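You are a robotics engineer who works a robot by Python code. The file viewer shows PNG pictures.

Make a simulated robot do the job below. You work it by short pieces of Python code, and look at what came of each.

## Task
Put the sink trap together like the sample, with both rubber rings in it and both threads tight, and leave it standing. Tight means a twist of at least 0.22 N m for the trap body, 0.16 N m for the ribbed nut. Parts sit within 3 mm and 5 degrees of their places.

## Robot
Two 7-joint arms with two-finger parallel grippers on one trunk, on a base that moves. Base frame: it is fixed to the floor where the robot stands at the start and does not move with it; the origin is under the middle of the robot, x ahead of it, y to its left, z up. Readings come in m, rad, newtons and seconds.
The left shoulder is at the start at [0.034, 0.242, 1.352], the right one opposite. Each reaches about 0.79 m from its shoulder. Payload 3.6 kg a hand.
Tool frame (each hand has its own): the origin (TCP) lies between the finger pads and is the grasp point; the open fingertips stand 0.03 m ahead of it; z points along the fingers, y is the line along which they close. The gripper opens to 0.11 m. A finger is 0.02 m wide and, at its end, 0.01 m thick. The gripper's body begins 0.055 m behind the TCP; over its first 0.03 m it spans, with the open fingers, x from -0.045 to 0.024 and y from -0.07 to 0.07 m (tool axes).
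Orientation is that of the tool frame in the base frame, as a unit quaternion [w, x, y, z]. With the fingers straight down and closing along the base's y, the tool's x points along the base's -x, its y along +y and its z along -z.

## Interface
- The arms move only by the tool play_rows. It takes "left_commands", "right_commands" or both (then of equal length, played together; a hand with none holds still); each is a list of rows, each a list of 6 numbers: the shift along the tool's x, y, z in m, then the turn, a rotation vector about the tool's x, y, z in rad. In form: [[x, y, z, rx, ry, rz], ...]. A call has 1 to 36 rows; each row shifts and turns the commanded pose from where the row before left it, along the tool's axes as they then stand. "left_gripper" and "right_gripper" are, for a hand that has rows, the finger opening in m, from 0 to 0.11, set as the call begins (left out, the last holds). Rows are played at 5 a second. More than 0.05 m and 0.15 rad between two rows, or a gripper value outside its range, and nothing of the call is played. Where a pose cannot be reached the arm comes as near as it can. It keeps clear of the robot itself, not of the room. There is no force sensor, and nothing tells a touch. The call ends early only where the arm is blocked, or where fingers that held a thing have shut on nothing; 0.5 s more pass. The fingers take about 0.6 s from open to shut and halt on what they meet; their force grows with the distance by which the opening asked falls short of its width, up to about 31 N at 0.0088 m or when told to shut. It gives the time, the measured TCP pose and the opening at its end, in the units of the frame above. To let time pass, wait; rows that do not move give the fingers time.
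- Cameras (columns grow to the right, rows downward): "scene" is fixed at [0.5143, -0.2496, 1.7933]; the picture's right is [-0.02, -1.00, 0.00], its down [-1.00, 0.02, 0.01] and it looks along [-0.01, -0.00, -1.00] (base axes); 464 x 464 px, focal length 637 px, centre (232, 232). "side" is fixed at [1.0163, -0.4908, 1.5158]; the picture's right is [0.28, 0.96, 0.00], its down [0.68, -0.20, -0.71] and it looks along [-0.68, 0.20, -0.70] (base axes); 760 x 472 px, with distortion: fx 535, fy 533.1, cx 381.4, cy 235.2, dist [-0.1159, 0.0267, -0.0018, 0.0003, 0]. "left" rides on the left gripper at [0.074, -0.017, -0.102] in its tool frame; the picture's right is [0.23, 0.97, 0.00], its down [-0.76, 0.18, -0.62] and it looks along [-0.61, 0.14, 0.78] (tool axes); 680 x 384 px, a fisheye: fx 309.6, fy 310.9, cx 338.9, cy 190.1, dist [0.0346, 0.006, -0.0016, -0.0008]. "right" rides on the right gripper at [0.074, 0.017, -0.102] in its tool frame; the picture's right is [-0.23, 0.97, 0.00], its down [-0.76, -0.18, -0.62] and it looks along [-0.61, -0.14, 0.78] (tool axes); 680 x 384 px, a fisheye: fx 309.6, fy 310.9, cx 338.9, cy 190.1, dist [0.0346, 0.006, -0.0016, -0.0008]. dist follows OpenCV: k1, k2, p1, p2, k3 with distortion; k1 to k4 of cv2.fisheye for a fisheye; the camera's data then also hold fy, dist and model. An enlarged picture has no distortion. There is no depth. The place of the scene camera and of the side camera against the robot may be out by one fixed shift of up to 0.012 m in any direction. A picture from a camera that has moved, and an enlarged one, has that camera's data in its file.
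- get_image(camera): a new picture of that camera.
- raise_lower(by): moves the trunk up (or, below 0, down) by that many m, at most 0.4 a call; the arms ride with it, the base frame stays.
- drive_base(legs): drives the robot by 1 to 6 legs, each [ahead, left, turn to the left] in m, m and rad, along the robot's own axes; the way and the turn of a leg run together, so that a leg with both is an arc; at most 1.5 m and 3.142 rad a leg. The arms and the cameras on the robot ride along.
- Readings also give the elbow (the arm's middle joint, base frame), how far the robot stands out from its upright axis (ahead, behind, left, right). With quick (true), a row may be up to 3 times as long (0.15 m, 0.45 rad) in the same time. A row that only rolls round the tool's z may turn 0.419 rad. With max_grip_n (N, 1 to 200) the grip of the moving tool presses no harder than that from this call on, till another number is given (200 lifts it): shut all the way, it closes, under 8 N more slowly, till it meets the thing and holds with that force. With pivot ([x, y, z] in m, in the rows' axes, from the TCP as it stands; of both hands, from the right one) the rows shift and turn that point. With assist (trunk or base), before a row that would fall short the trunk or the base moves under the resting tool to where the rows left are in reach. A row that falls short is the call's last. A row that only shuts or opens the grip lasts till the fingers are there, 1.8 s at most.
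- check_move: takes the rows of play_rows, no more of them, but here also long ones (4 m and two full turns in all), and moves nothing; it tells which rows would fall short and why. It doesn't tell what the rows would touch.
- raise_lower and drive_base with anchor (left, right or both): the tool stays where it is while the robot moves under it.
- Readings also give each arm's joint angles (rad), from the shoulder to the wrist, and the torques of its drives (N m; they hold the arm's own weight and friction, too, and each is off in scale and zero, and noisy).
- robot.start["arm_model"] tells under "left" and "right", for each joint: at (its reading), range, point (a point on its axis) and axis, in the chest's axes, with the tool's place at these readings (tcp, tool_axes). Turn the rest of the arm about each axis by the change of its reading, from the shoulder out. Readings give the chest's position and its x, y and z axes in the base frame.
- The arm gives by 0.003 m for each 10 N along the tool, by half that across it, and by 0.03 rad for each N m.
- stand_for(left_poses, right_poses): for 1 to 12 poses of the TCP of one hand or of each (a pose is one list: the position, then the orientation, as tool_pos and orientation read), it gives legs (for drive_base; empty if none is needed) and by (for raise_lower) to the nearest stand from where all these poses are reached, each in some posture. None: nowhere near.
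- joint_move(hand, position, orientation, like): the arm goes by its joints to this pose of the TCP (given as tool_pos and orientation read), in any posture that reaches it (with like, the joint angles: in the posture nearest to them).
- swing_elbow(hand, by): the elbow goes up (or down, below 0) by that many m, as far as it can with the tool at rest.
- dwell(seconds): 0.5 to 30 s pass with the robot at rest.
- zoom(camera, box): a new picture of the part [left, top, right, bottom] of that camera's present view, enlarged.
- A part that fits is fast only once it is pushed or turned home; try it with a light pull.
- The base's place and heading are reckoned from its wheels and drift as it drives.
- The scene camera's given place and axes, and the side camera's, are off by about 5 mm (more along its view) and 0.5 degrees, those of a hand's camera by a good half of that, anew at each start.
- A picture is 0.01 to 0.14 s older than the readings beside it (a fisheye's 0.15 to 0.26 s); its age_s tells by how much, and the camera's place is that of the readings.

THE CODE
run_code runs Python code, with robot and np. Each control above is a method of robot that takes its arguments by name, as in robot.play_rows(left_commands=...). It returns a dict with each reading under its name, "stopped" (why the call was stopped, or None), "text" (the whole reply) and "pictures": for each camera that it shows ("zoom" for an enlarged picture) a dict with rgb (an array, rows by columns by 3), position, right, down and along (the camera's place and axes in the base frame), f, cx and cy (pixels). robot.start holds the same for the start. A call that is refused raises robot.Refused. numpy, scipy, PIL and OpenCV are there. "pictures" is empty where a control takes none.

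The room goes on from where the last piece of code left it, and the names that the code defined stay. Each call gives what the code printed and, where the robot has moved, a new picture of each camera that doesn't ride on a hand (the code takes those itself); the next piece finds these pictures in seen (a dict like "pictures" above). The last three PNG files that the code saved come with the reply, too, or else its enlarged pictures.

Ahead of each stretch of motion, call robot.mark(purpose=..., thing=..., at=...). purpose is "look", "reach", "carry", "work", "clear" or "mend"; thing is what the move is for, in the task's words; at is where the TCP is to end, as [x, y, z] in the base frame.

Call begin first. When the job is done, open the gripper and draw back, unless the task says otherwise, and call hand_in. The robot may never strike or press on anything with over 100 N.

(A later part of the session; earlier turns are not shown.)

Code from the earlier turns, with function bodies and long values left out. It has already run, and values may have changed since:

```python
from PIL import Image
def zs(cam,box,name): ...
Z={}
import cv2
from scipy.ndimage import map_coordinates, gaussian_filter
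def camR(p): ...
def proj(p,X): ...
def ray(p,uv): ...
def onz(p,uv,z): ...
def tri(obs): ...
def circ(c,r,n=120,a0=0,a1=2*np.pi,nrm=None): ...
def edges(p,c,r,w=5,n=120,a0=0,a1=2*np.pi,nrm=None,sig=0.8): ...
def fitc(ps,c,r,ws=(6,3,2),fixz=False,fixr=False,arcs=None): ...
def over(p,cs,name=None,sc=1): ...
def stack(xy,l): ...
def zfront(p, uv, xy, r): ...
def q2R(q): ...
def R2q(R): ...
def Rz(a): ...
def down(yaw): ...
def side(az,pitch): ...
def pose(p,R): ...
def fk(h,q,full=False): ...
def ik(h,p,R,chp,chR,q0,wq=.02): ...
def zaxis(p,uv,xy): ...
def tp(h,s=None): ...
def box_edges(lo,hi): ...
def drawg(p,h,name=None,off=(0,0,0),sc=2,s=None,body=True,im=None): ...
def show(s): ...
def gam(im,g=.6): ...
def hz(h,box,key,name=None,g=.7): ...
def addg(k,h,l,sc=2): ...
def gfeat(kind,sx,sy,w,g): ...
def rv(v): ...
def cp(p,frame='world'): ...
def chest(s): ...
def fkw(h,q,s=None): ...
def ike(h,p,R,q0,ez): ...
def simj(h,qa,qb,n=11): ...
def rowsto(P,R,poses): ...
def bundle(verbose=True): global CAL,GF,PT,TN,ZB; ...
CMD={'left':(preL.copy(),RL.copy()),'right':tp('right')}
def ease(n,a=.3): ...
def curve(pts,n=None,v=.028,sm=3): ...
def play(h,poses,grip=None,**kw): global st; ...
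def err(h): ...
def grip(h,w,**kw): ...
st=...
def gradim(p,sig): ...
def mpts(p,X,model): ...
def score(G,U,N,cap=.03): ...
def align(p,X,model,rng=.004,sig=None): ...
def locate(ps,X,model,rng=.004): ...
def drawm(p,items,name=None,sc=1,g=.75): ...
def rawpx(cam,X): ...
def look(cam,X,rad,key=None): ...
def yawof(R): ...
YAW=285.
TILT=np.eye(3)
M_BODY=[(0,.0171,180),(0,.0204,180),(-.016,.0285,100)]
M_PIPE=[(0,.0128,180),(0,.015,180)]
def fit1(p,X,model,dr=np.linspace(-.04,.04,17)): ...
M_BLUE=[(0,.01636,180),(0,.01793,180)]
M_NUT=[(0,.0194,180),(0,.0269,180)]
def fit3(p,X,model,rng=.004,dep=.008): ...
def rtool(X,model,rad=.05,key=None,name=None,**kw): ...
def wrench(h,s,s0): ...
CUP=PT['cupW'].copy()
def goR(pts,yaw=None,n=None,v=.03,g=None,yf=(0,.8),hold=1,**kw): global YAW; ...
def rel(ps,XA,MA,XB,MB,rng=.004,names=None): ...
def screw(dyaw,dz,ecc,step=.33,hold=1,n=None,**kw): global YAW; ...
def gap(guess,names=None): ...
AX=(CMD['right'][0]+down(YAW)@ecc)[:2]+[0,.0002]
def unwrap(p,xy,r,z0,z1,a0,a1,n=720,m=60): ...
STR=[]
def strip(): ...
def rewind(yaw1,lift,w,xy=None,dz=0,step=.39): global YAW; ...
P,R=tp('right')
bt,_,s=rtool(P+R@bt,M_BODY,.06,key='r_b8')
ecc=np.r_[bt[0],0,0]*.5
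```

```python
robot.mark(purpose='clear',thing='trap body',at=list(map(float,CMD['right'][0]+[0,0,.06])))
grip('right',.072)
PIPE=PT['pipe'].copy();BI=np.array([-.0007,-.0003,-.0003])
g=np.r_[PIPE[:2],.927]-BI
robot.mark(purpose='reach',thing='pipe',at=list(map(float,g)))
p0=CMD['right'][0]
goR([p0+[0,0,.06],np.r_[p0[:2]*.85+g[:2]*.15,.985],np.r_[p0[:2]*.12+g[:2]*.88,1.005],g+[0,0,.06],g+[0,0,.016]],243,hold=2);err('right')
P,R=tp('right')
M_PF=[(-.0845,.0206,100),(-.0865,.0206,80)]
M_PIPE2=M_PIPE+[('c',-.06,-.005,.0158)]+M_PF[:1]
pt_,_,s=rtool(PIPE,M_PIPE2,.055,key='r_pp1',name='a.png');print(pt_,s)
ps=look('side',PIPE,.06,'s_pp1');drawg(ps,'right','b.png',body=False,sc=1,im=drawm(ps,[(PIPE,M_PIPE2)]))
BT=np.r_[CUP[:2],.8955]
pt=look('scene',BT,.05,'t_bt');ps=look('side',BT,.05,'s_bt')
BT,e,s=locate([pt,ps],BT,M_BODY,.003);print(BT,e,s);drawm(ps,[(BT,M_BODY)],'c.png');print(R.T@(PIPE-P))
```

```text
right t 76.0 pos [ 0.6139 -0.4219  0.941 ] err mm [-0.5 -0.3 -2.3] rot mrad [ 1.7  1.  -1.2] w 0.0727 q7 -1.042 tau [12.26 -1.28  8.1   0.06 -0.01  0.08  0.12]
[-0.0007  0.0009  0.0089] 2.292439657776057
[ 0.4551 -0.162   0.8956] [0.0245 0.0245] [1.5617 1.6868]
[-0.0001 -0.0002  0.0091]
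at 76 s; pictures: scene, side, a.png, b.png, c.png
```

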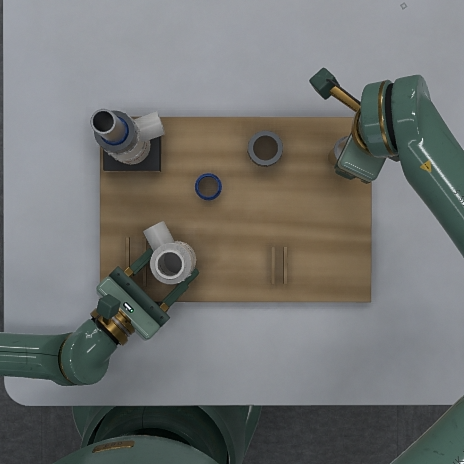

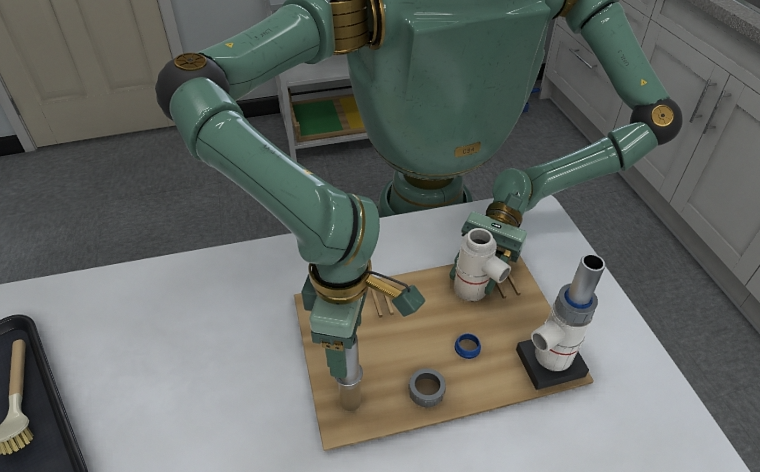

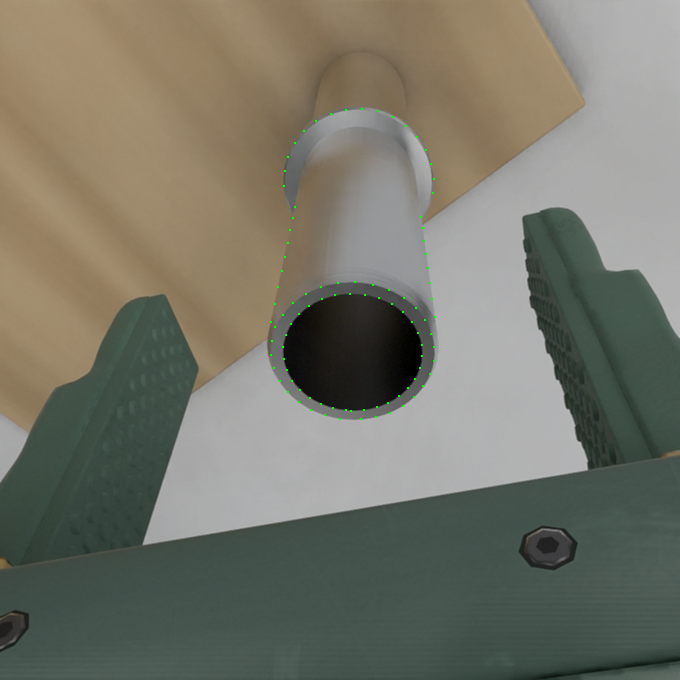

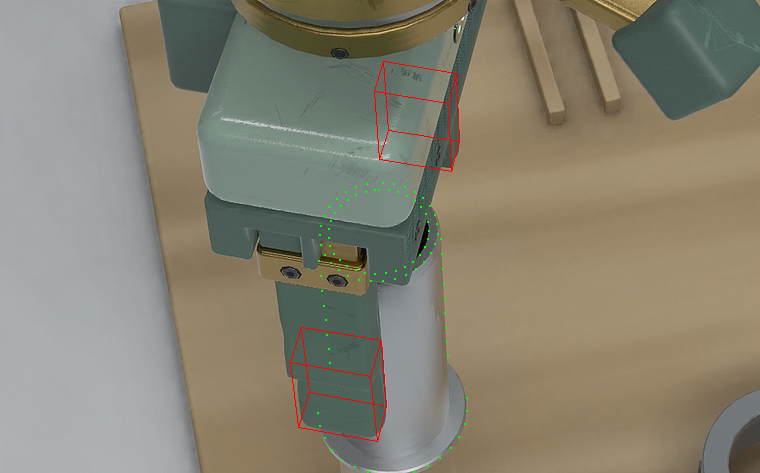

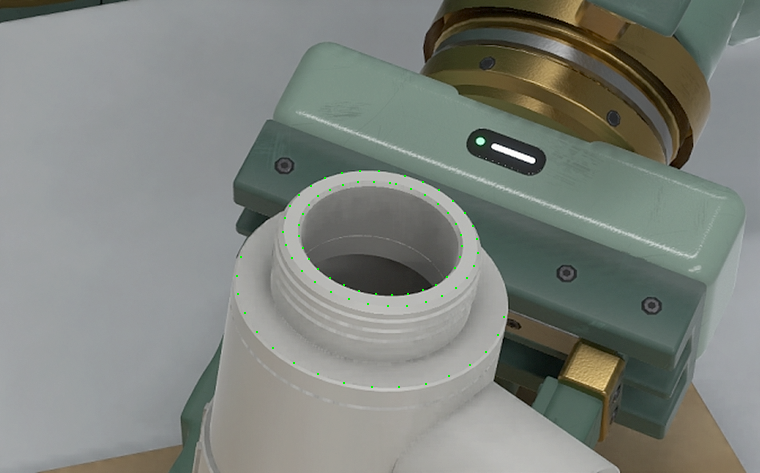

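```python
g=CMD['right'][0]+R@[-.0006,.0008,.016]
goR([g],n=3,g=.046,hold=0);grip('right',0.0,max_grip_n=20);err('right')
pt_,_,s=rtool(PIPE,M_PIPE2,.055,key='r_pp2');print(pt_,s)
tgt=np.r_[AX,g[2]+(BT[2]-.7611)+.010]
robot.mark(purpose='carry',thing='pipe',at=list(map(float,tgt-[0,0,.094])))
goR([g+[0,0,.07],np.r_[g[:2]*.75+tgt[:2]*.25,g[2]+.15],np.r_[g[:2]*.1+tgt[:2]*.9,tgt[2]+.028],tgt+[0,0,.016],tgt],hold=2,v=.033);err('right')
P,R=tp('right');pt2,_,s=rtool(P+R@pt_,M_PIPE2,.055,key='r_pp3');print(pt2,s)
XP=BT+[0,0,.010];M_PB=[(0.0005,.0153,75),('c',.003,.045,.0158)]
M_BT=[(0,.0171,95),(0,.0204,110),(-.016,.0285,100)]
ps=look('side',BT+[0,0,.01],.045,'s_pp4');pr=look('right',BT,.045,'r_pp4')
d=rel([ps,pr],XP,M_PB,BT,M_BT,.004,names=['a.png','b.png'])
```

```text
right t 78.0 pos [ 0.6148 -0.4229  0.9247] err mm [-0.  -0.4 -2.6] rot mrad [ 0.   0.  -1.2] w 0.0314 q7 -1.028 tau [11.66 -0.45  7.44  0.21  0.15  0.24  0.1 ]
[-0.0009 -0.0002 -0.006 ] 2.4126095016835256
right t 82.4 pos [ 0.4545 -0.1602  1.0697] err mm [-1.5  0.1 -2.1] rot mrad [ 1.7  1.  -1.2] w 0.0315 q7 -0.183 tau [12.31 -1.03  7.6  -1.46  0.01  0.12  0.08]
[-0.0008 -0.0004 -0.006 ] 2.2956240673009995
  side lateral dir [ 0.51  0.86 -0.  ] -0.33 mm scores 2.35 1.80 B shift [ 0.1 -0.1 -0.2]
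  right lateral dir [-0.72  0.69  0.  ] 0.96 mm scores 2.15 1.50 B shift [ 0.3  2.  -0.4]
  rel mm [-1.08  0.26  6.95] res [0.01, 0.01]
at 82 s; pictures: scene, side, a.png, b.png
```

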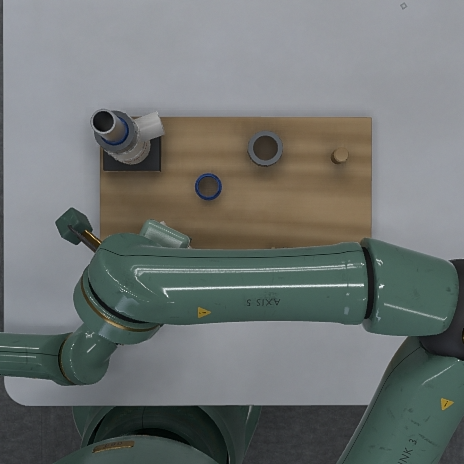

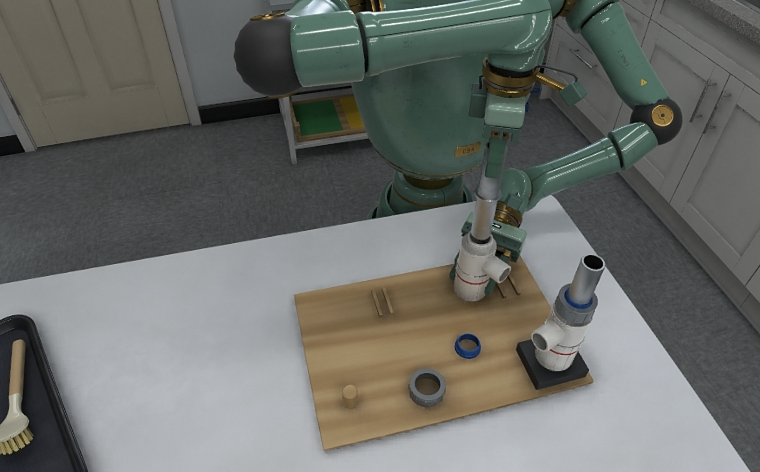

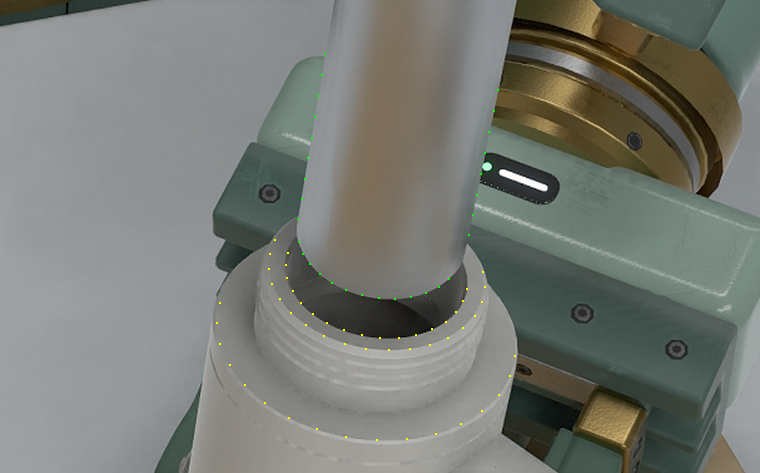

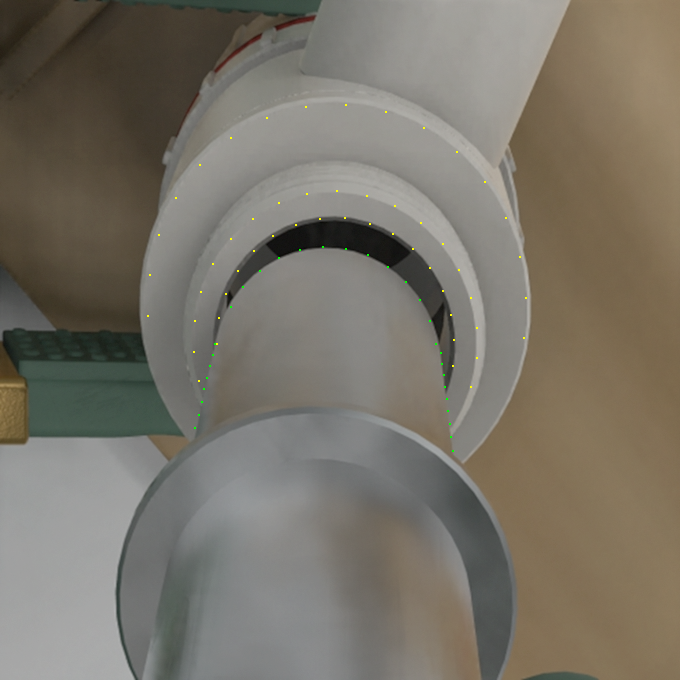

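```python
p0=CMD['right'][0]+[.0010,-.00025,0];R0=CMD['right'][1];ZP0=p0[2]-.007
t0=np.array(st['right_joint torques'])
play('right',[(p0-[0,0,z],R0) for z in (.001,.004,.007,.011,.016)]);err('right')
e=tp('right')[0][2]-CMD['right'][0][2]
if e<0 and not st['stopped']:
    goR([np.r_[p0[:2],ZP0-.0825]],n=7,hold=1);err('right')
err('left')
ps=look('side',BT+[0,0,.01],.045,'s_pp5');pr=look('right',BT,.045,'r_pp5')
drawm(ps,[(BT+[0,0,.0865],M_PF),(BT,M_BT)],'a.png');drawm(pr,[],'b.png');
```

```text
right t 84.0 pos [ 0.4569 -0.1613  1.0543] err mm [-0.1 -0.8 -1.5] rot mrad [ 1.7  1.  -1.2] w 0.0315 q7 -0.166 tau [12.07 -0.16  7.9  -1.26  0.01  0.13  0.09]
right t 85.6 pos [ 0.4563 -0.1626  0.9801] err mm [-0.7 -2.1 -2.2] rot mrad [ 1.7  1.  -1.2] w 0.0315 q7 -0.08 tau [12.14  0.24  7.86 -0.05 -0.17  0.12  0.12]
left t 85.6 pos [ 0.4427 -0.1488  0.7939] err mm [-0.2 -0.8  0.7] rot mrad [ 3.   2.7 -3.9] w 0.0571 q7 -1.011 tau [10.64 -2.1   4.73  3.11 -0.67 -0.43  0.07]
at 86 s; pictures: scene, side, a.png, b.png
```

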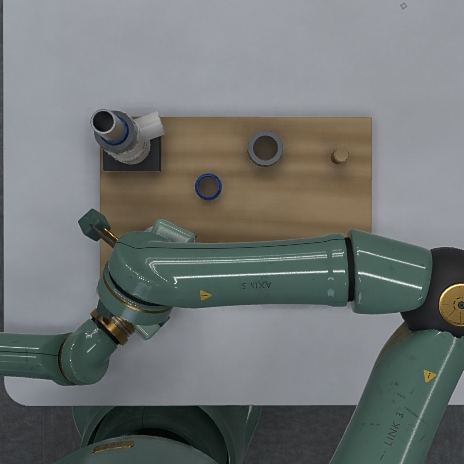

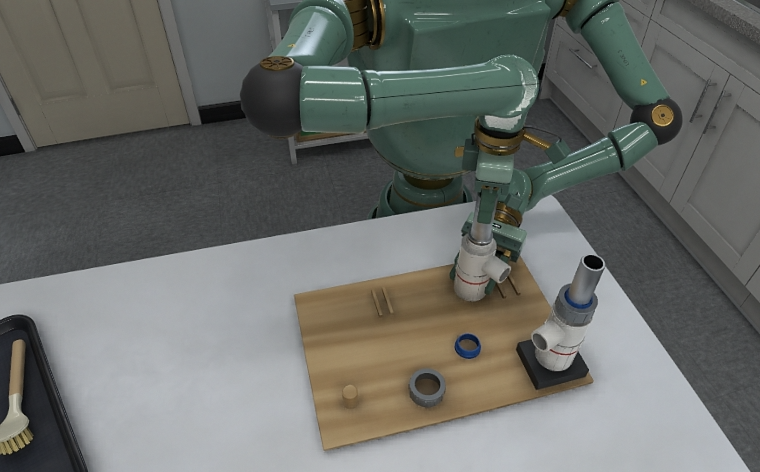

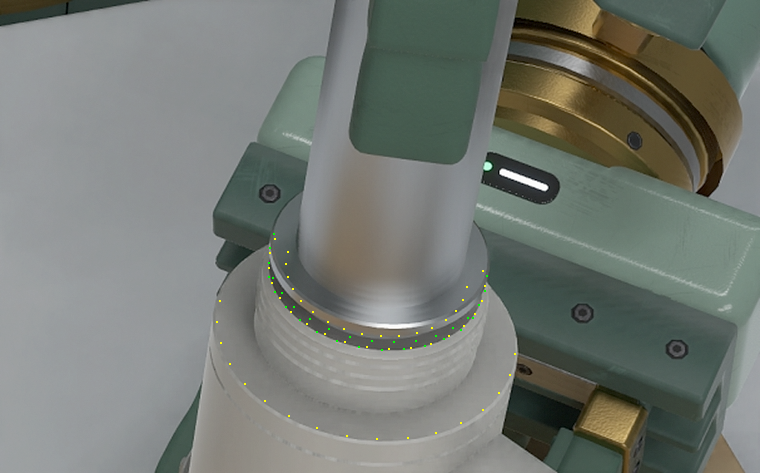

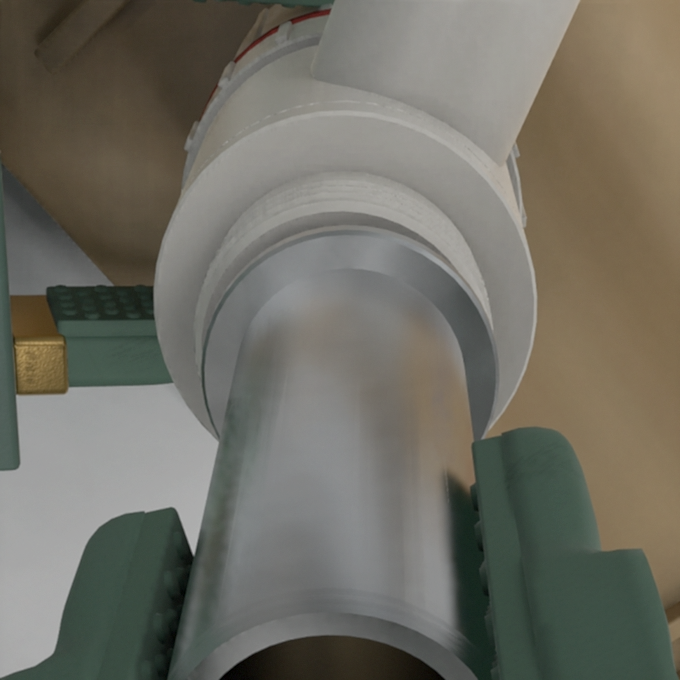

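```python
goR([CMD['right'][0]-[0,0,.005]],n=2,hold=0);err('right')
robot.mark(purpose='clear',thing='pipe',at=list(map(float,CMD['right'][0]+[0,0,.055])))
grip('right',.056)
BLUE=PT['blue'].copy();BI=np.array([-.0007,-.0003,-.001])
g=np.r_[BLUE[:2],BLUE[2]-.0088+.03]-BI
robot.mark(purpose='reach',thing='blue rubber ring',at=list(map(float,g)))
p0=CMD['right'][0]
goR([p0+[0,0,.055],np.r_[p0[:2]*.8+g[:2]*.2,p0[2]+.075],np.r_[g[:2],p0[2]+.05],np.r_[g[:2],.93],g+[0,0,.014]],170,yf=(.12,.68),hold=2);err('right')
P,R=tp('right')
M_BLUE2=M_BLUE+[(-.0105,.0215,100)]
bl,_,s=rtool(BLUE,M_BLUE2,.05,key='r_bl1',name='a.png');print(bl,s,R.T@(BLUE-P))
PTOP=BT+[0,0,.0865]
pt=look('scene',PTOP,.035,'t_pt');ps=look('side',PTOP-[0,0,.045],.07,'s_pt')
PTOP,e,s=locate([pt,ps],PTOP,M_PIPE,.003);print(PTOP,e,s);drawm(ps,[(PTOP,M_PIPE),(BT+[0,0,.0865],M_PF)],'c.png')
ps=look('side',BLUE,.05,'s_bl1');drawg(ps,'right','b.png',body=False,sc=1,im=drawm(ps,[(BLUE,M_BLUE2)]));
```

```text
right t 86.5 pos [ 0.4568 -0.1611  0.976 ] err mm [-0.2 -0.6 -1.3] rot mrad [ 1.7  1.  -1.2] w 0.0315 q7 -0.072 tau [11.25  0.2   7.54 -0.43 -0.06  0.02  0.04]
right t 91.5 pos [ 0.5715 -0.2142  0.8087] err mm [ 0.9 -0.4 -4. ] rot mrad [-2.   0.2  0.3] w 0.0563 q7 0.82 tau [14.14  1.15  8.03  1.8  -0.05  0.09  0.1 ]
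[ 0.0011 -0.0019  0.0343] 2.0837245126883905 [-0.0016  0.0001  0.0322]
[ 0.4557 -0.1621  0.9826] [0. 0.] [3.2872 2.5545]
at 92 s; pictures: scene, side, a.png, c.png, b.png
```

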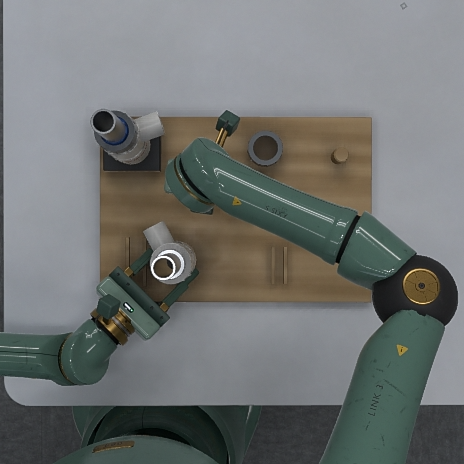

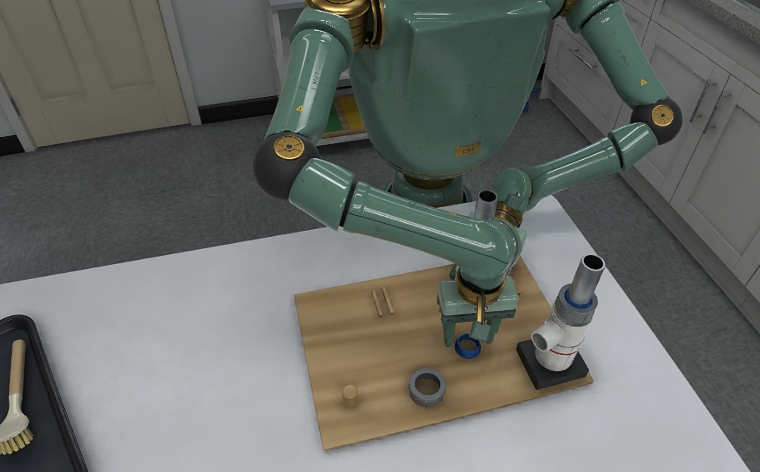

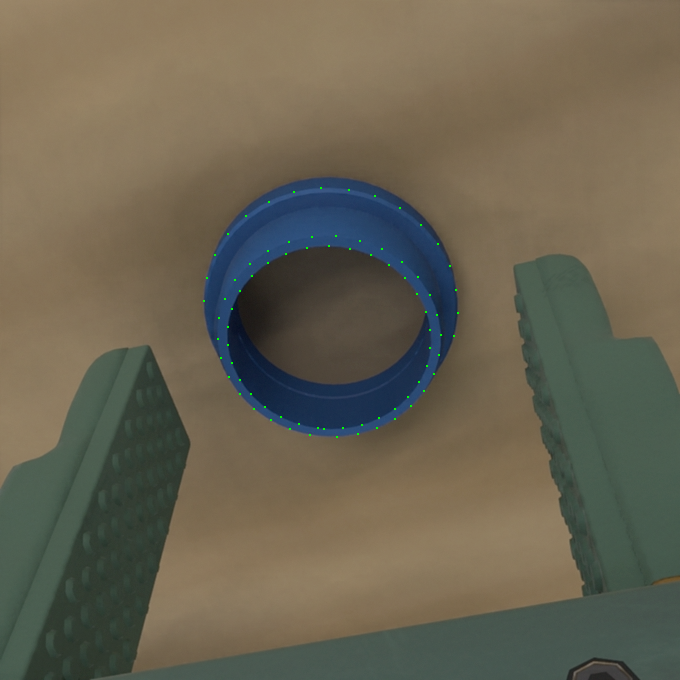

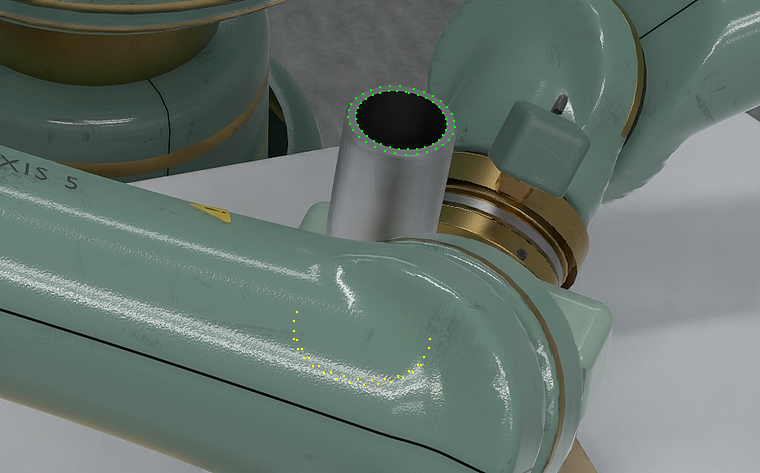

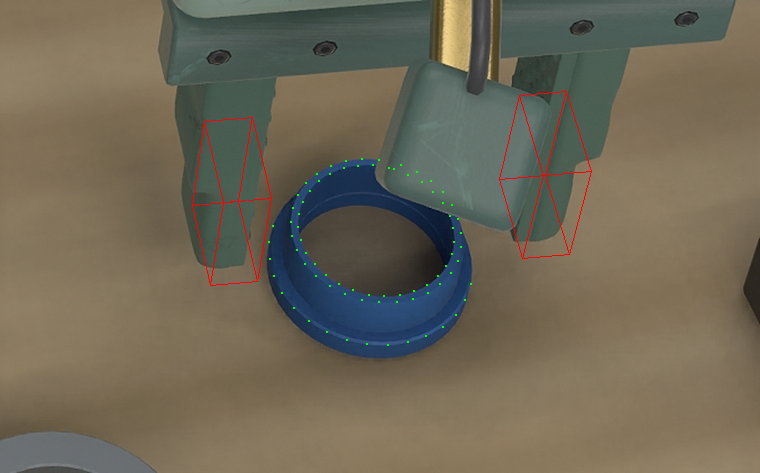

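```python
g=CMD['right'][0]+R@[.0011,-.0019,.0128]
goR([g],n=3,g=.048,hold=0);grip('right',0.0,max_grip_n=12);err('right')
bl,_,s=rtool(tp('right')[0]-[0,0,.0215],M_BLUE2,.05,key='r_bl2',name='c.png');print(bl,s)
tgt=np.r_[AX+[.0006,-.0003],PTOP[2]+.007+.0153+bl[2]+.001]
robot.mark(purpose='carry',thing='blue rubber ring',at=list(map(float,tgt-[0,0,.092])))
goR([g+[0,0,.12],np.r_[g[:2],tgt[2]+.005],np.r_[g[:2]*.35+tgt[:2]*.65,tgt[2]+.04],tgt+[0,0,.02],tgt],243,yf=(.4,.97),hold=2,v=.032);err('right')
P,R=tp('right');bl2,_,s=rtool(P+R@bl,M_BLUE2,.05,key='r_bl3');print(bl2,s)
XB=PTOP+[0,0,.0223]
M_PS=[('c',-.05,-.004,.0158),(-.0845,.0206,90)]
M_BLS=M_BLUE+[(-.0105,.0215,100),(-.015,.0215,85)]
ps=look('side',PTOP-[0,0,.025],.065,'s_bl4');pr=look('right',PTOP,.05,'r_bl4')
d=rel([ps,pr],XB,M_BLS,PTOP,(M_PS+[(0,.0128,70),(0,.015,70)],M_PS+[(0,.0128,-90),(0,.015,-90)]),.004,names=['a.png','b.png'])
```

```text
right t 93.7 pos [ 0.5713 -0.2132  0.7983] err mm [-0.7 -1.  -1.6] rot mrad [-2.   0.2  0.3] w 0.0368 q7 0.819 tau [12.82  1.01  7.16  2.07  0.19  0.24  0.1 ]
[-0.0011 -0.0002  0.0228] 1.9389518658510656
right t 98.0 pos [ 0.4548 -0.1632  1.0258] err mm [-1.8 -2.6 -2.9] rot mrad [ 4.5  0.4 -5.7] w 0.0368 q7 -0.119 tau [11.74 -0.77  7.75 -0.79 -0.02  0.08  0.08]
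[-0.0012 -0.0002  0.023 ] 1.9624949280990065
  side lateral dir [ 0.5   0.86 -0.  ] -1.89 mm scores 1.42 1.67 B shift [ 0.6 -0.4 -0.9]
  right lateral dir [-0.72  0.69  0.  ] -0.91 mm scores 1.71 2.18 B shift [-0.5  0.3  0.1]
  rel mm [-0.55 -1.89 21.62] res [0.03, 0.03]
at 98 s; pictures: scene, side, c.png, a.png, b.png
```

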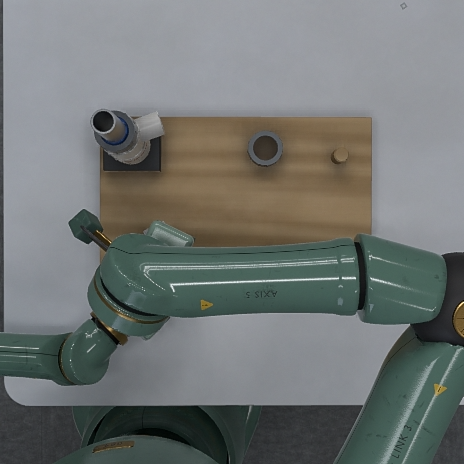

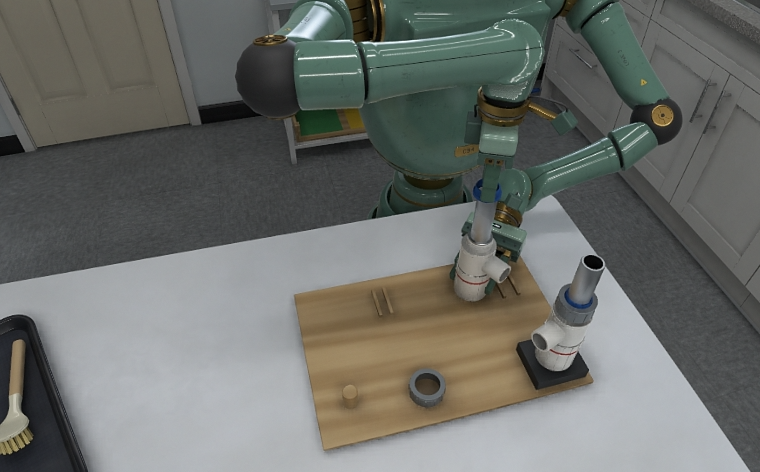

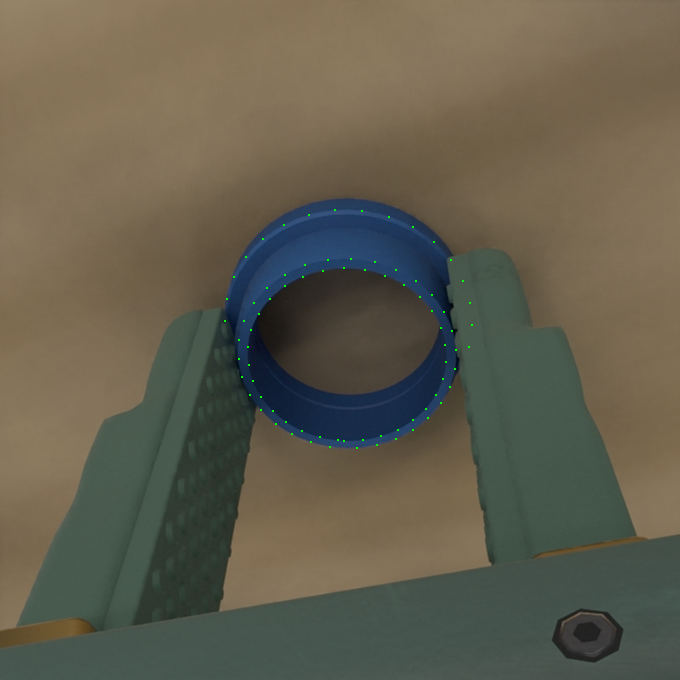

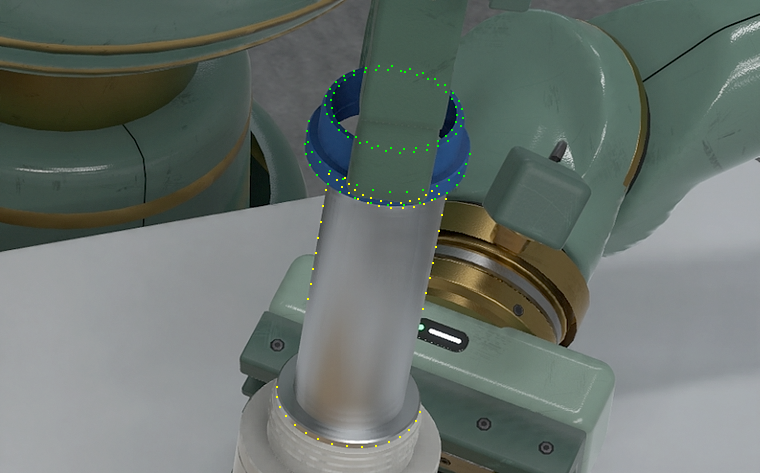

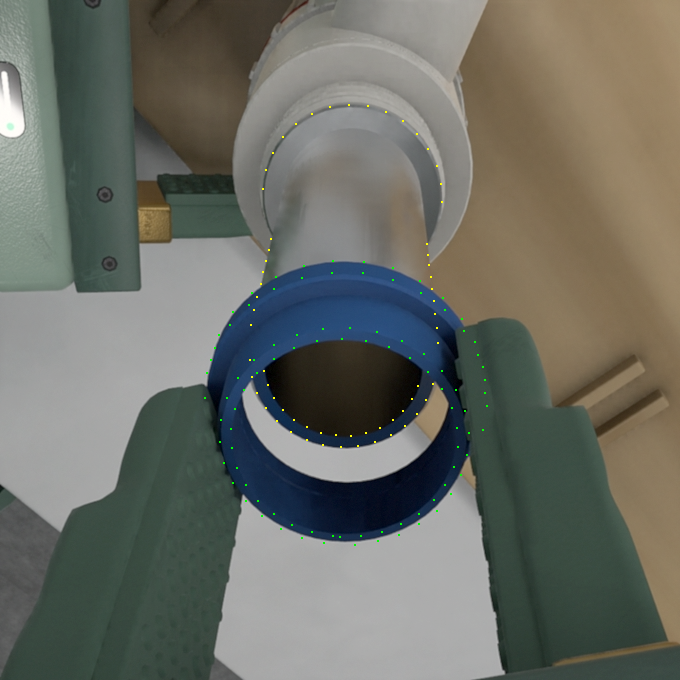

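```python
p0=CMD['right'][0]+[.0004,.0019,0];R0=CMD['right'][1];ZB0=p0[2]-.0064
t0=np.array(st['right_joint torques']);e0=tp('right')[0][2]-CMD['right'][0][2]
play('right',[(p0-[0,0,z],R0) for z in (.001,.003,.006,.009,.013,.013)]);err('right')
P,R=tp('right');bl3,_,s=rtool(P+R@bl2,M_BLUE2,.05,key='r_bl5',name='a.png');print(bl3,s)
e=tp('right')[0][2]-CMD['right'][0][2]
if e-e0<.002 and abs(bl3-bl2).max()<.001 and st['right_joint torques'][0]>t0[0]-1.8 and not st['stopped']:
    goR([np.r_[p0[:2]+[-.0003,0],ZB0-.0845]],n=9,hold=1);err('right')
err('left')
ps=look('side',BT+[0,0,.02],.05,'s_bl6');P,R=tp('right');pr=look('right',BT,.045,'r_bl6')
drawm(ps,[(BT+[0,0,.0175],M_BLS),(BT,M_BT)],'b.png');drawm(pr,[],'c.png');
```

```text
right t 99.6 pos [ 0.456  -0.1586  1.013 ] err mm [-1.   0.1 -2.7] rot mrad [ 4.5  0.4 -5.7] w 0.0368 q7 -0.101 tau [11.59 -0.04  7.78 -0.34 -0.12  0.03  0.13]
[-0.0009 -0.0001  0.0225] 1.9348659663809584
right t 101.6 pos [ 0.4566 -0.1599  0.9362] err mm [-0.1 -1.2 -1.6] rot mrad [4.5 0.4 1.5] w 0.0368 q7 -0.035 tau [11.16 -0.21  7.23  0.14  0.05 -0.08  0.05]
left t 101.6 pos [ 0.4427 -0.1487  0.7938] err mm [-0.2 -0.7  0.6] rot mrad [-1.3  2.8 -1.6] w 0.0571 q7 -1.007 tau [10.8  -2.75  4.76  3.74 -0.53 -0.37 -0.08]
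at 102 s; pictures: scene, side, a.png, b.png, c.png
```

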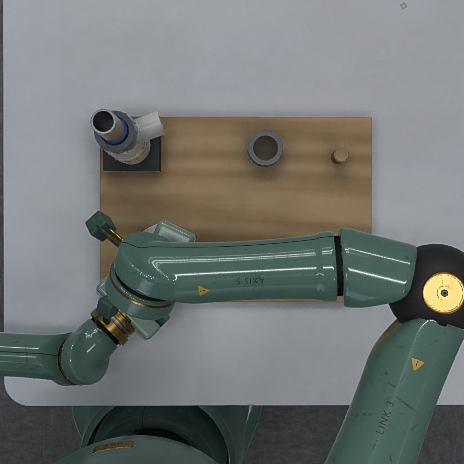

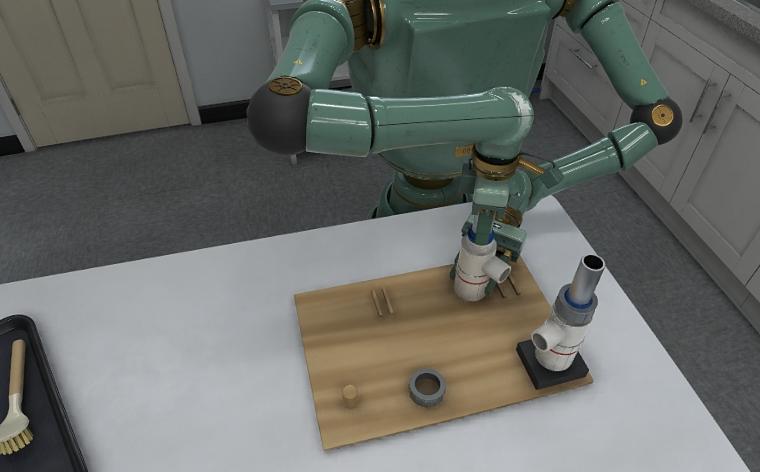

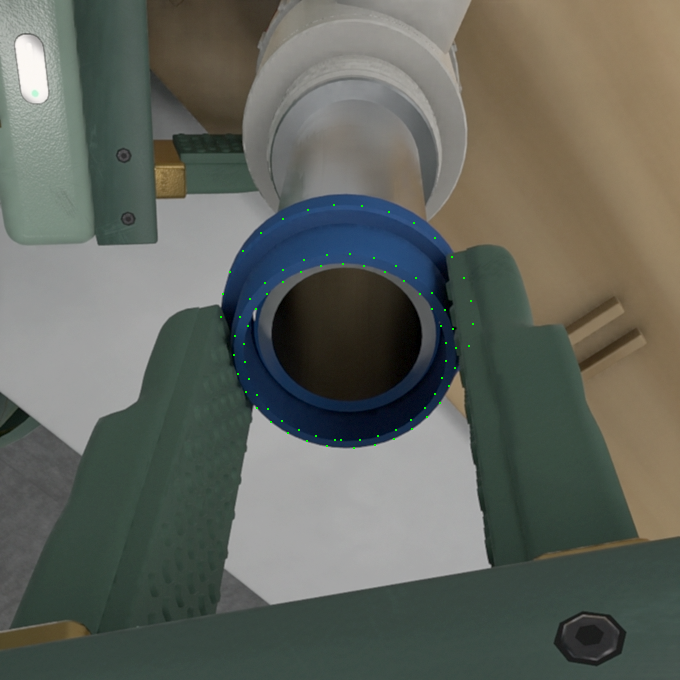

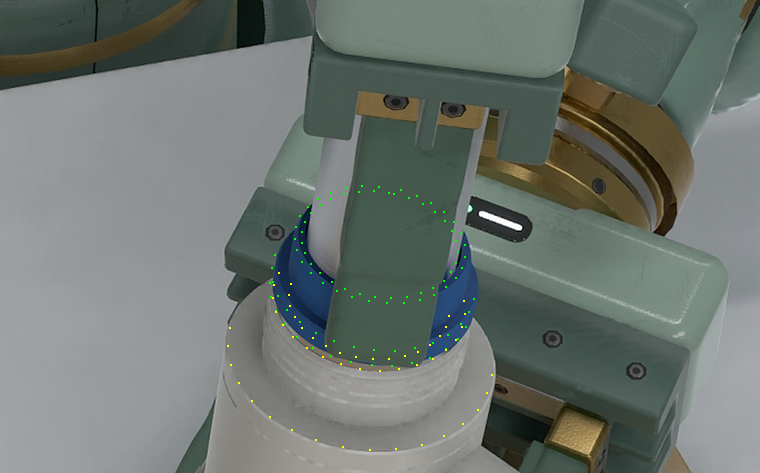

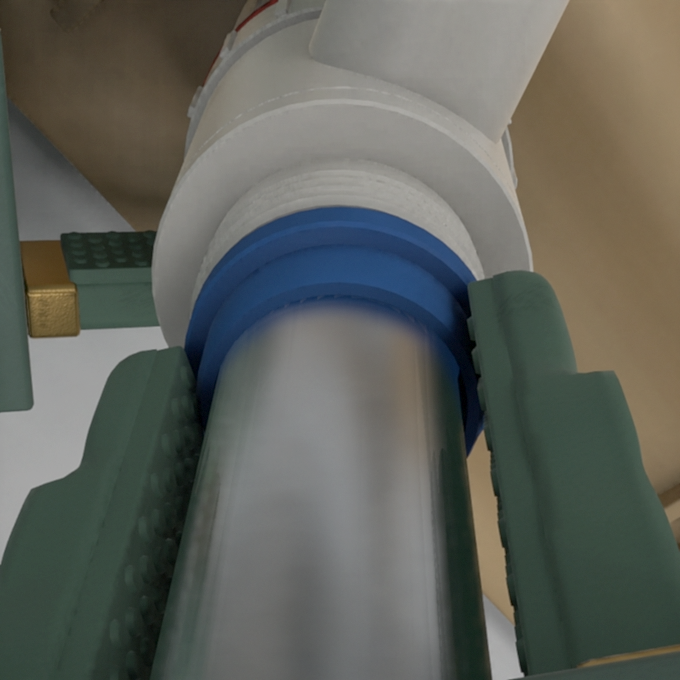

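```python
SP=PT['spipe'].copy()
M_NS=[(0,.0194,85),(0,.0269,110),(-.0225,.0278,75)]
SN,e,s=locate([cp(Z['t_sample']),cp(Z['s_sample_top'])],SP-[0,0,.075],M_NS[:2],.003);print('sample nut top',SN-SP,e,s)
goR([CMD['right'][0]-[0,0,.0012]],n=1,hold=0);err('right')
robot.mark(purpose='clear',thing='blue rubber ring',at=list(map(float,CMD['right'][0]+[0,0,.1])))
grip('right',.072)
NUT=PT['nut'].copy();BI=np.array([-.001,-.001,-.001])
g=np.r_[NUT[:2],NUT[2]-.0085+.03]-BI
robot.mark(purpose='reach',thing='ribbed nut',at=list(map(float,g)))
p0=CMD['right'][0]
way=[p0+[0,0,.085],p0+[0,0,.11],np.r_[p0[:2]*.6+g[:2]*.4,p0[2]+.115],np.r_[g[:2],.97],np.r_[g[:2],.88],g+[0,0,.012]]
Q=curve([p0]+way,60);print(min(q[2]-.03 for q in Q if .012<np.linalg.norm(q[:2]-p0[:2])<.075))
goR(way,320,yf=(.2,.85),hold=2,v=.032);err('right')
P,R=tp('right')
nt,_,s=rtool(NUT,M_NUT,.05,key='r_n1',name='a.png');print(nt,s,R.T@(NUT-P))
pt=look('scene',PTOP,.035,'t_pt2');ps=look('side',PTOP-[0,0,.045],.07,'s_pt2')
PTOP,e,s=locate([pt,ps],PTOP,M_PIPE,.003);print(PTOP,e,s);drawm(ps,[(PTOP,M_PIPE)],'c.png')
ps=look('side',NUT,.05,'s_n1');drawg(ps,'right','b.png',body=False,sc=1,off=NUT-P-R@nt,im=drawm(ps,[(NUT,M_NUT)]));
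```

```text
sample nut top [-0.0005 -0.0001 -0.074 ] [0.0486 0.0486] [1.9171 1.9333]
right t 102.0 pos [ 0.4567 -0.16    0.9362] err mm [ 0.  -1.3 -0.4] rot mrad [3.4 2.1 1.5] w 0.0369 q7 -0.035 tau [ 9.59  0.07  5.77 -0.16 -0.27 -0.35  0.05]
1.015634287759503
right t 107.2 pos [ 0.6278 -0.3038  0.8156] err mm [-0.6  0.5 -3.3] rot mrad [ 2.6  1.2 -2.3] w 0.0716 q7 -2.037 tau [14.89  0.92  7.47  0.31 -0.02  0.08  0.12]
[-0.0028 -0.0001  0.0329] 1.935949133205135 [-0.0008 -0.0015  0.0312]
[ 0.4556 -0.1616  0.9826] [0. 0.] [3.1768 2.6071]
at 107 s; pictures: scene, side, a.png, c.png, b.png
```

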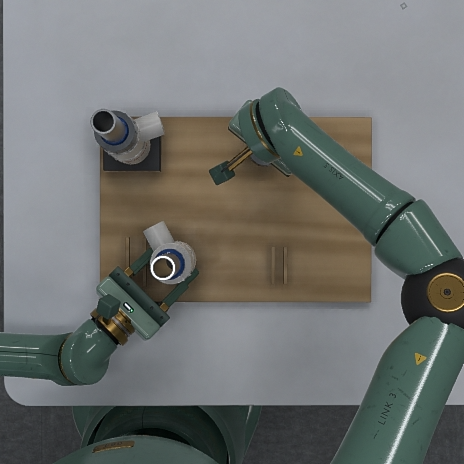

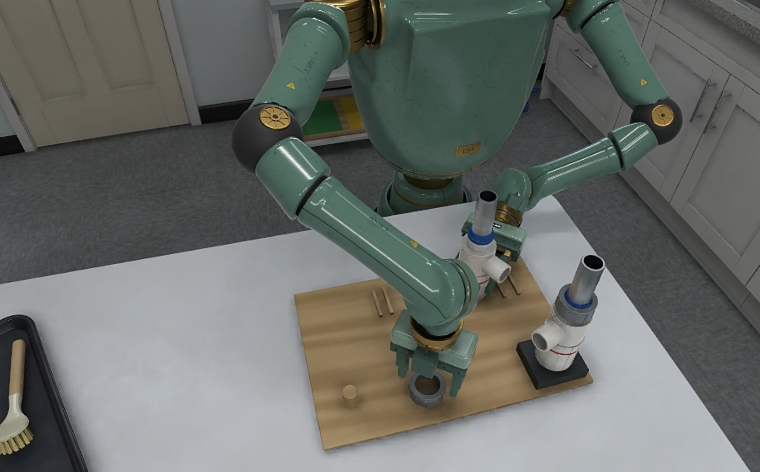

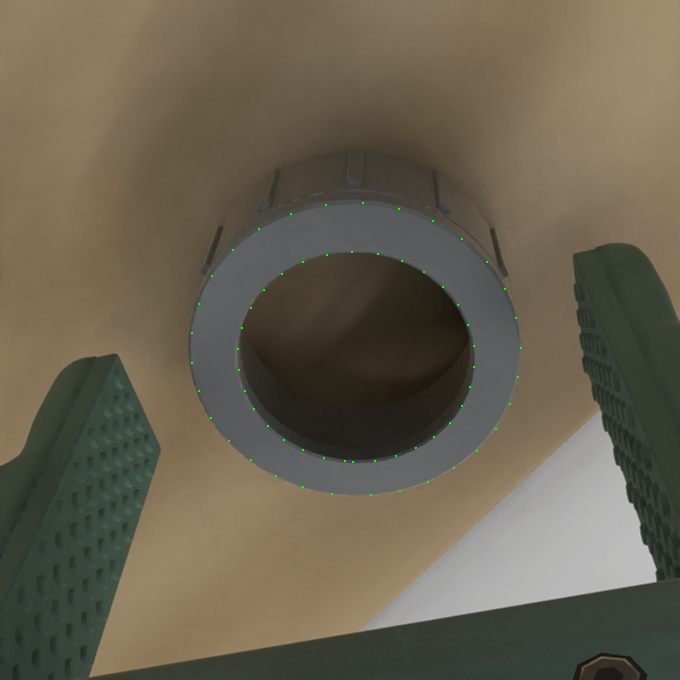

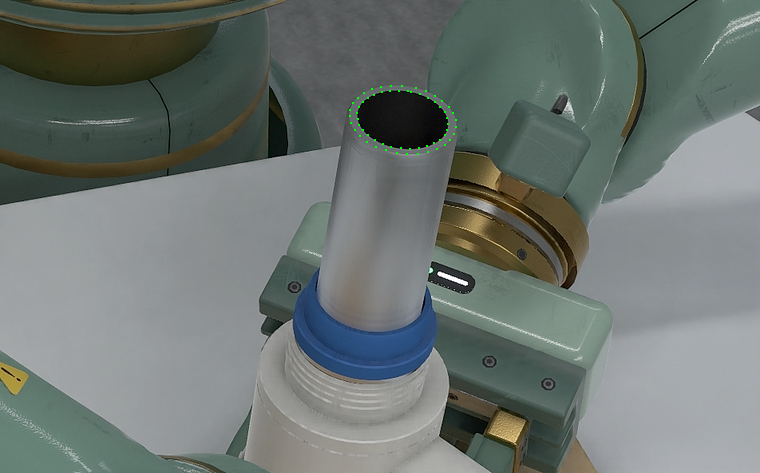

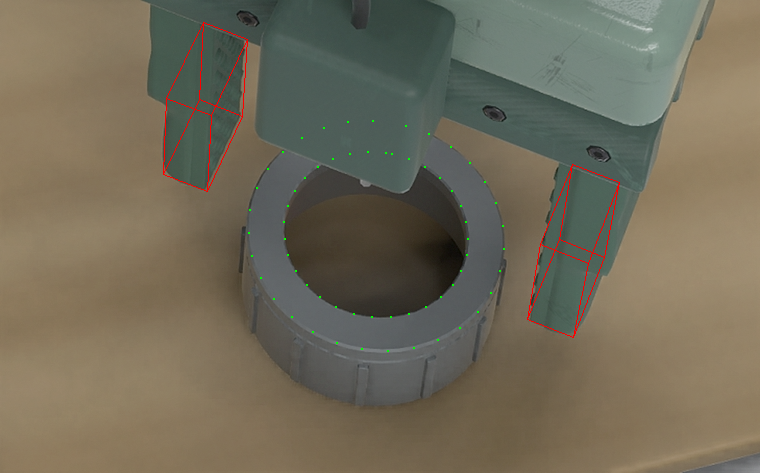

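```python
g=CMD['right'][0]+R@[-.0023,-.0001,.012]
goR([g],n=3,g=.066,hold=0);grip('right',0.0,max_grip_n=14);err('right')
nt,_,s=rtool(tp('right')[0]-[0,0,.0215],M_NUT,.05,key='r_n2',name='c.png');print(nt,s)
tgt=np.r_[AX+[.0005,.0002],PTOP[2]+.007+.0233+nt[2]+.001]
robot.mark(purpose='carry',thing='ribbed nut',at=list(map(float,tgt-[0,0,.1])))
goR([g+[0,0,.10],np.r_[g[:2]*.9+tgt[:2]*.1,tgt[2]-.01],np.r_[g[:2]*.3+tgt[:2]*.7,tgt[2]+.045],tgt+[0,0,.02],tgt],412,yf=(.1,.95),hold=2,v=.032);err('right')
P,R=tp('right');nt2,_,s=rtool(P+R@nt,M_NUT,.05,key='r_n3');print(nt2,s)
XN=PTOP+[0,0,.0303]
M_NUTS=M_NUT+[(-.0228,.0276,75)]
ps=look('side',PTOP-[0,0,.015],.065,'s_n4');pr=look('right',PTOP,.05,'r_n4')
M_PS2=[('c',-.05,-.008,.0158),(-.0800,.0215,90)]
d=rel([ps,pr],XN,M_NUTS,PTOP,M_PS2,.004,names=['a.png','b.png'])
```

```text
right t 109.6 pos [ 0.6299 -0.3065  0.8042] err mm [-0.2 -0.6 -2.7] rot mrad [ 3.1 -3.2  0.2] w 0.0538 q7 -2.04 tau [13.52  0.83  6.91  0.51  0.11  0.11  0.13]
[0.0004 0.0001 0.022 ] 1.917854313153955
right t 113.8 pos [ 0.4566 -0.1595  1.034 ] err mm [ 0.1  0.6 -1.9] rot mrad [-1.8 -0.9  1.8] w 0.0538 q7 -3.004 tau [11.   -1.2   7.11 -2.16 -0.05  0.11  0.12]
[ 0.0001 -0.0002  0.0224] 2.0315350069085234
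  side lateral dir [ 0.51  0.86 -0.  ] -0.51 mm scores 1.08 2.48 B shift [ 1.5 -1.1 -2.2]
  right lateral dir [ 0.58 -0.82  0.  ] -0.25 mm scores 1.85 1.55 B shift [1.2 1.5 0.9]
  rel mm [-1.31 -0.27 31.08] res [0.45, 0.45]
at 114 s; pictures: scene, side, c.png, a.png, b.png
```

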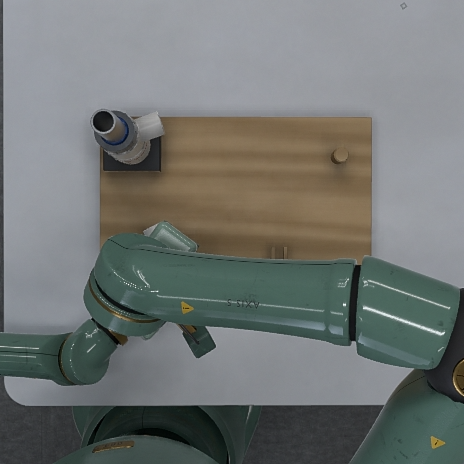

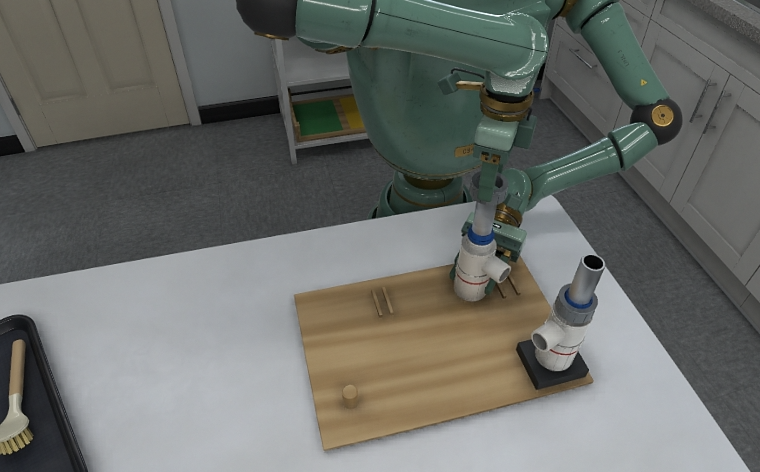

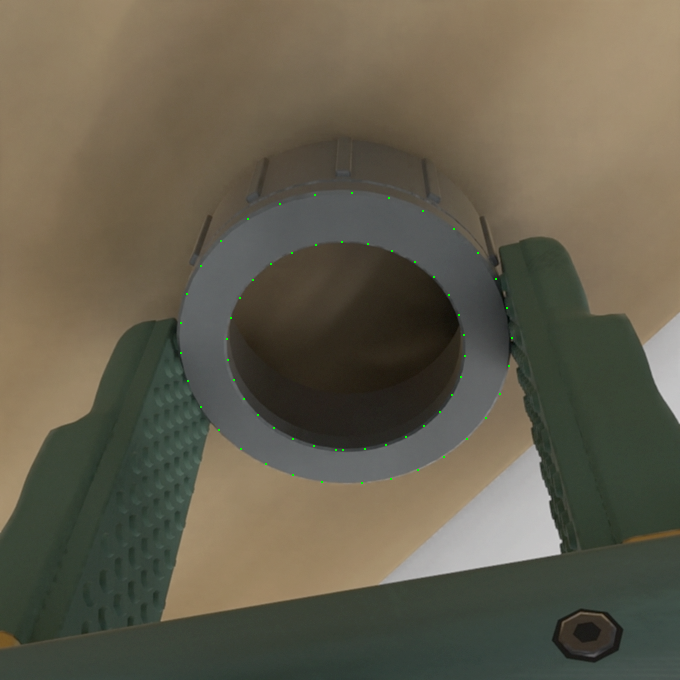

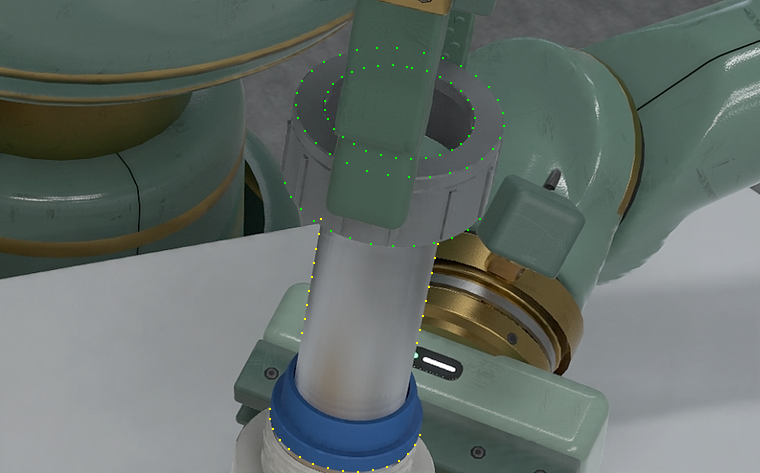

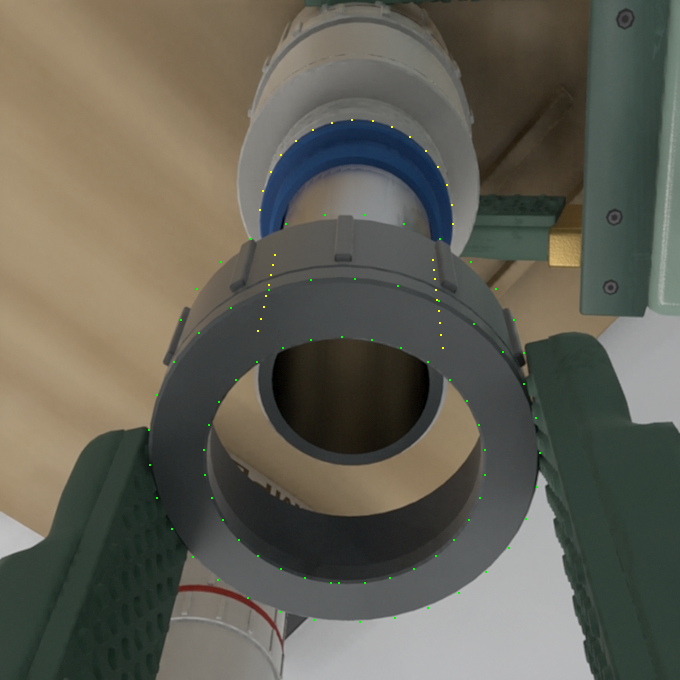

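```python
p0=CMD['right'][0].copy()
goR([p0+[.0002,-.0002,-.081]],406,n=8,hold=2);err('right')
P,R=tp('right')
XN=np.r_[BT[:2],.909+.023]
M_NUTF=[(0,.0194,100),(0,.0269,120),(-.0228,.0276,75)]
M_SH=[(-.016,.0287,100),('c',-.05,-.02,.0288)]
ps=look('side',BT+[0,0,.01],.055,'s_n5');pr=look('right',BT+[0,0,.02],.05,'r_n5')
d=rel([ps,pr],XN,M_NUTF,BT,M_SH,.003,names=['a.png','b.png'])
```

```text
right t 115.9 pos [ 0.4563 -0.1612  0.952 ] err mm [-0.4 -0.9 -2.9] rot mrad [2.9 3.4 0.1] w 0.0538 q7 -2.754 tau [12.31 -0.06  7.27 -0.67  0.    0.12  0.08]
  side lateral dir [ 0.51  0.86 -0.  ] -0.82 mm scores 1.66 1.53 B shift [ 0.1  0.1 -0. ]
  right lateral dir [ 0.5  -0.87  0.  ] 1.72 mm scores 1.58 1.50 B shift [-0.3  1.8  0.3]
  rel mm [ 0.95 -1.47 35.41] res [0.04, 0.04]
at 116 s; pictures: scene, side, a.png, b.png
```

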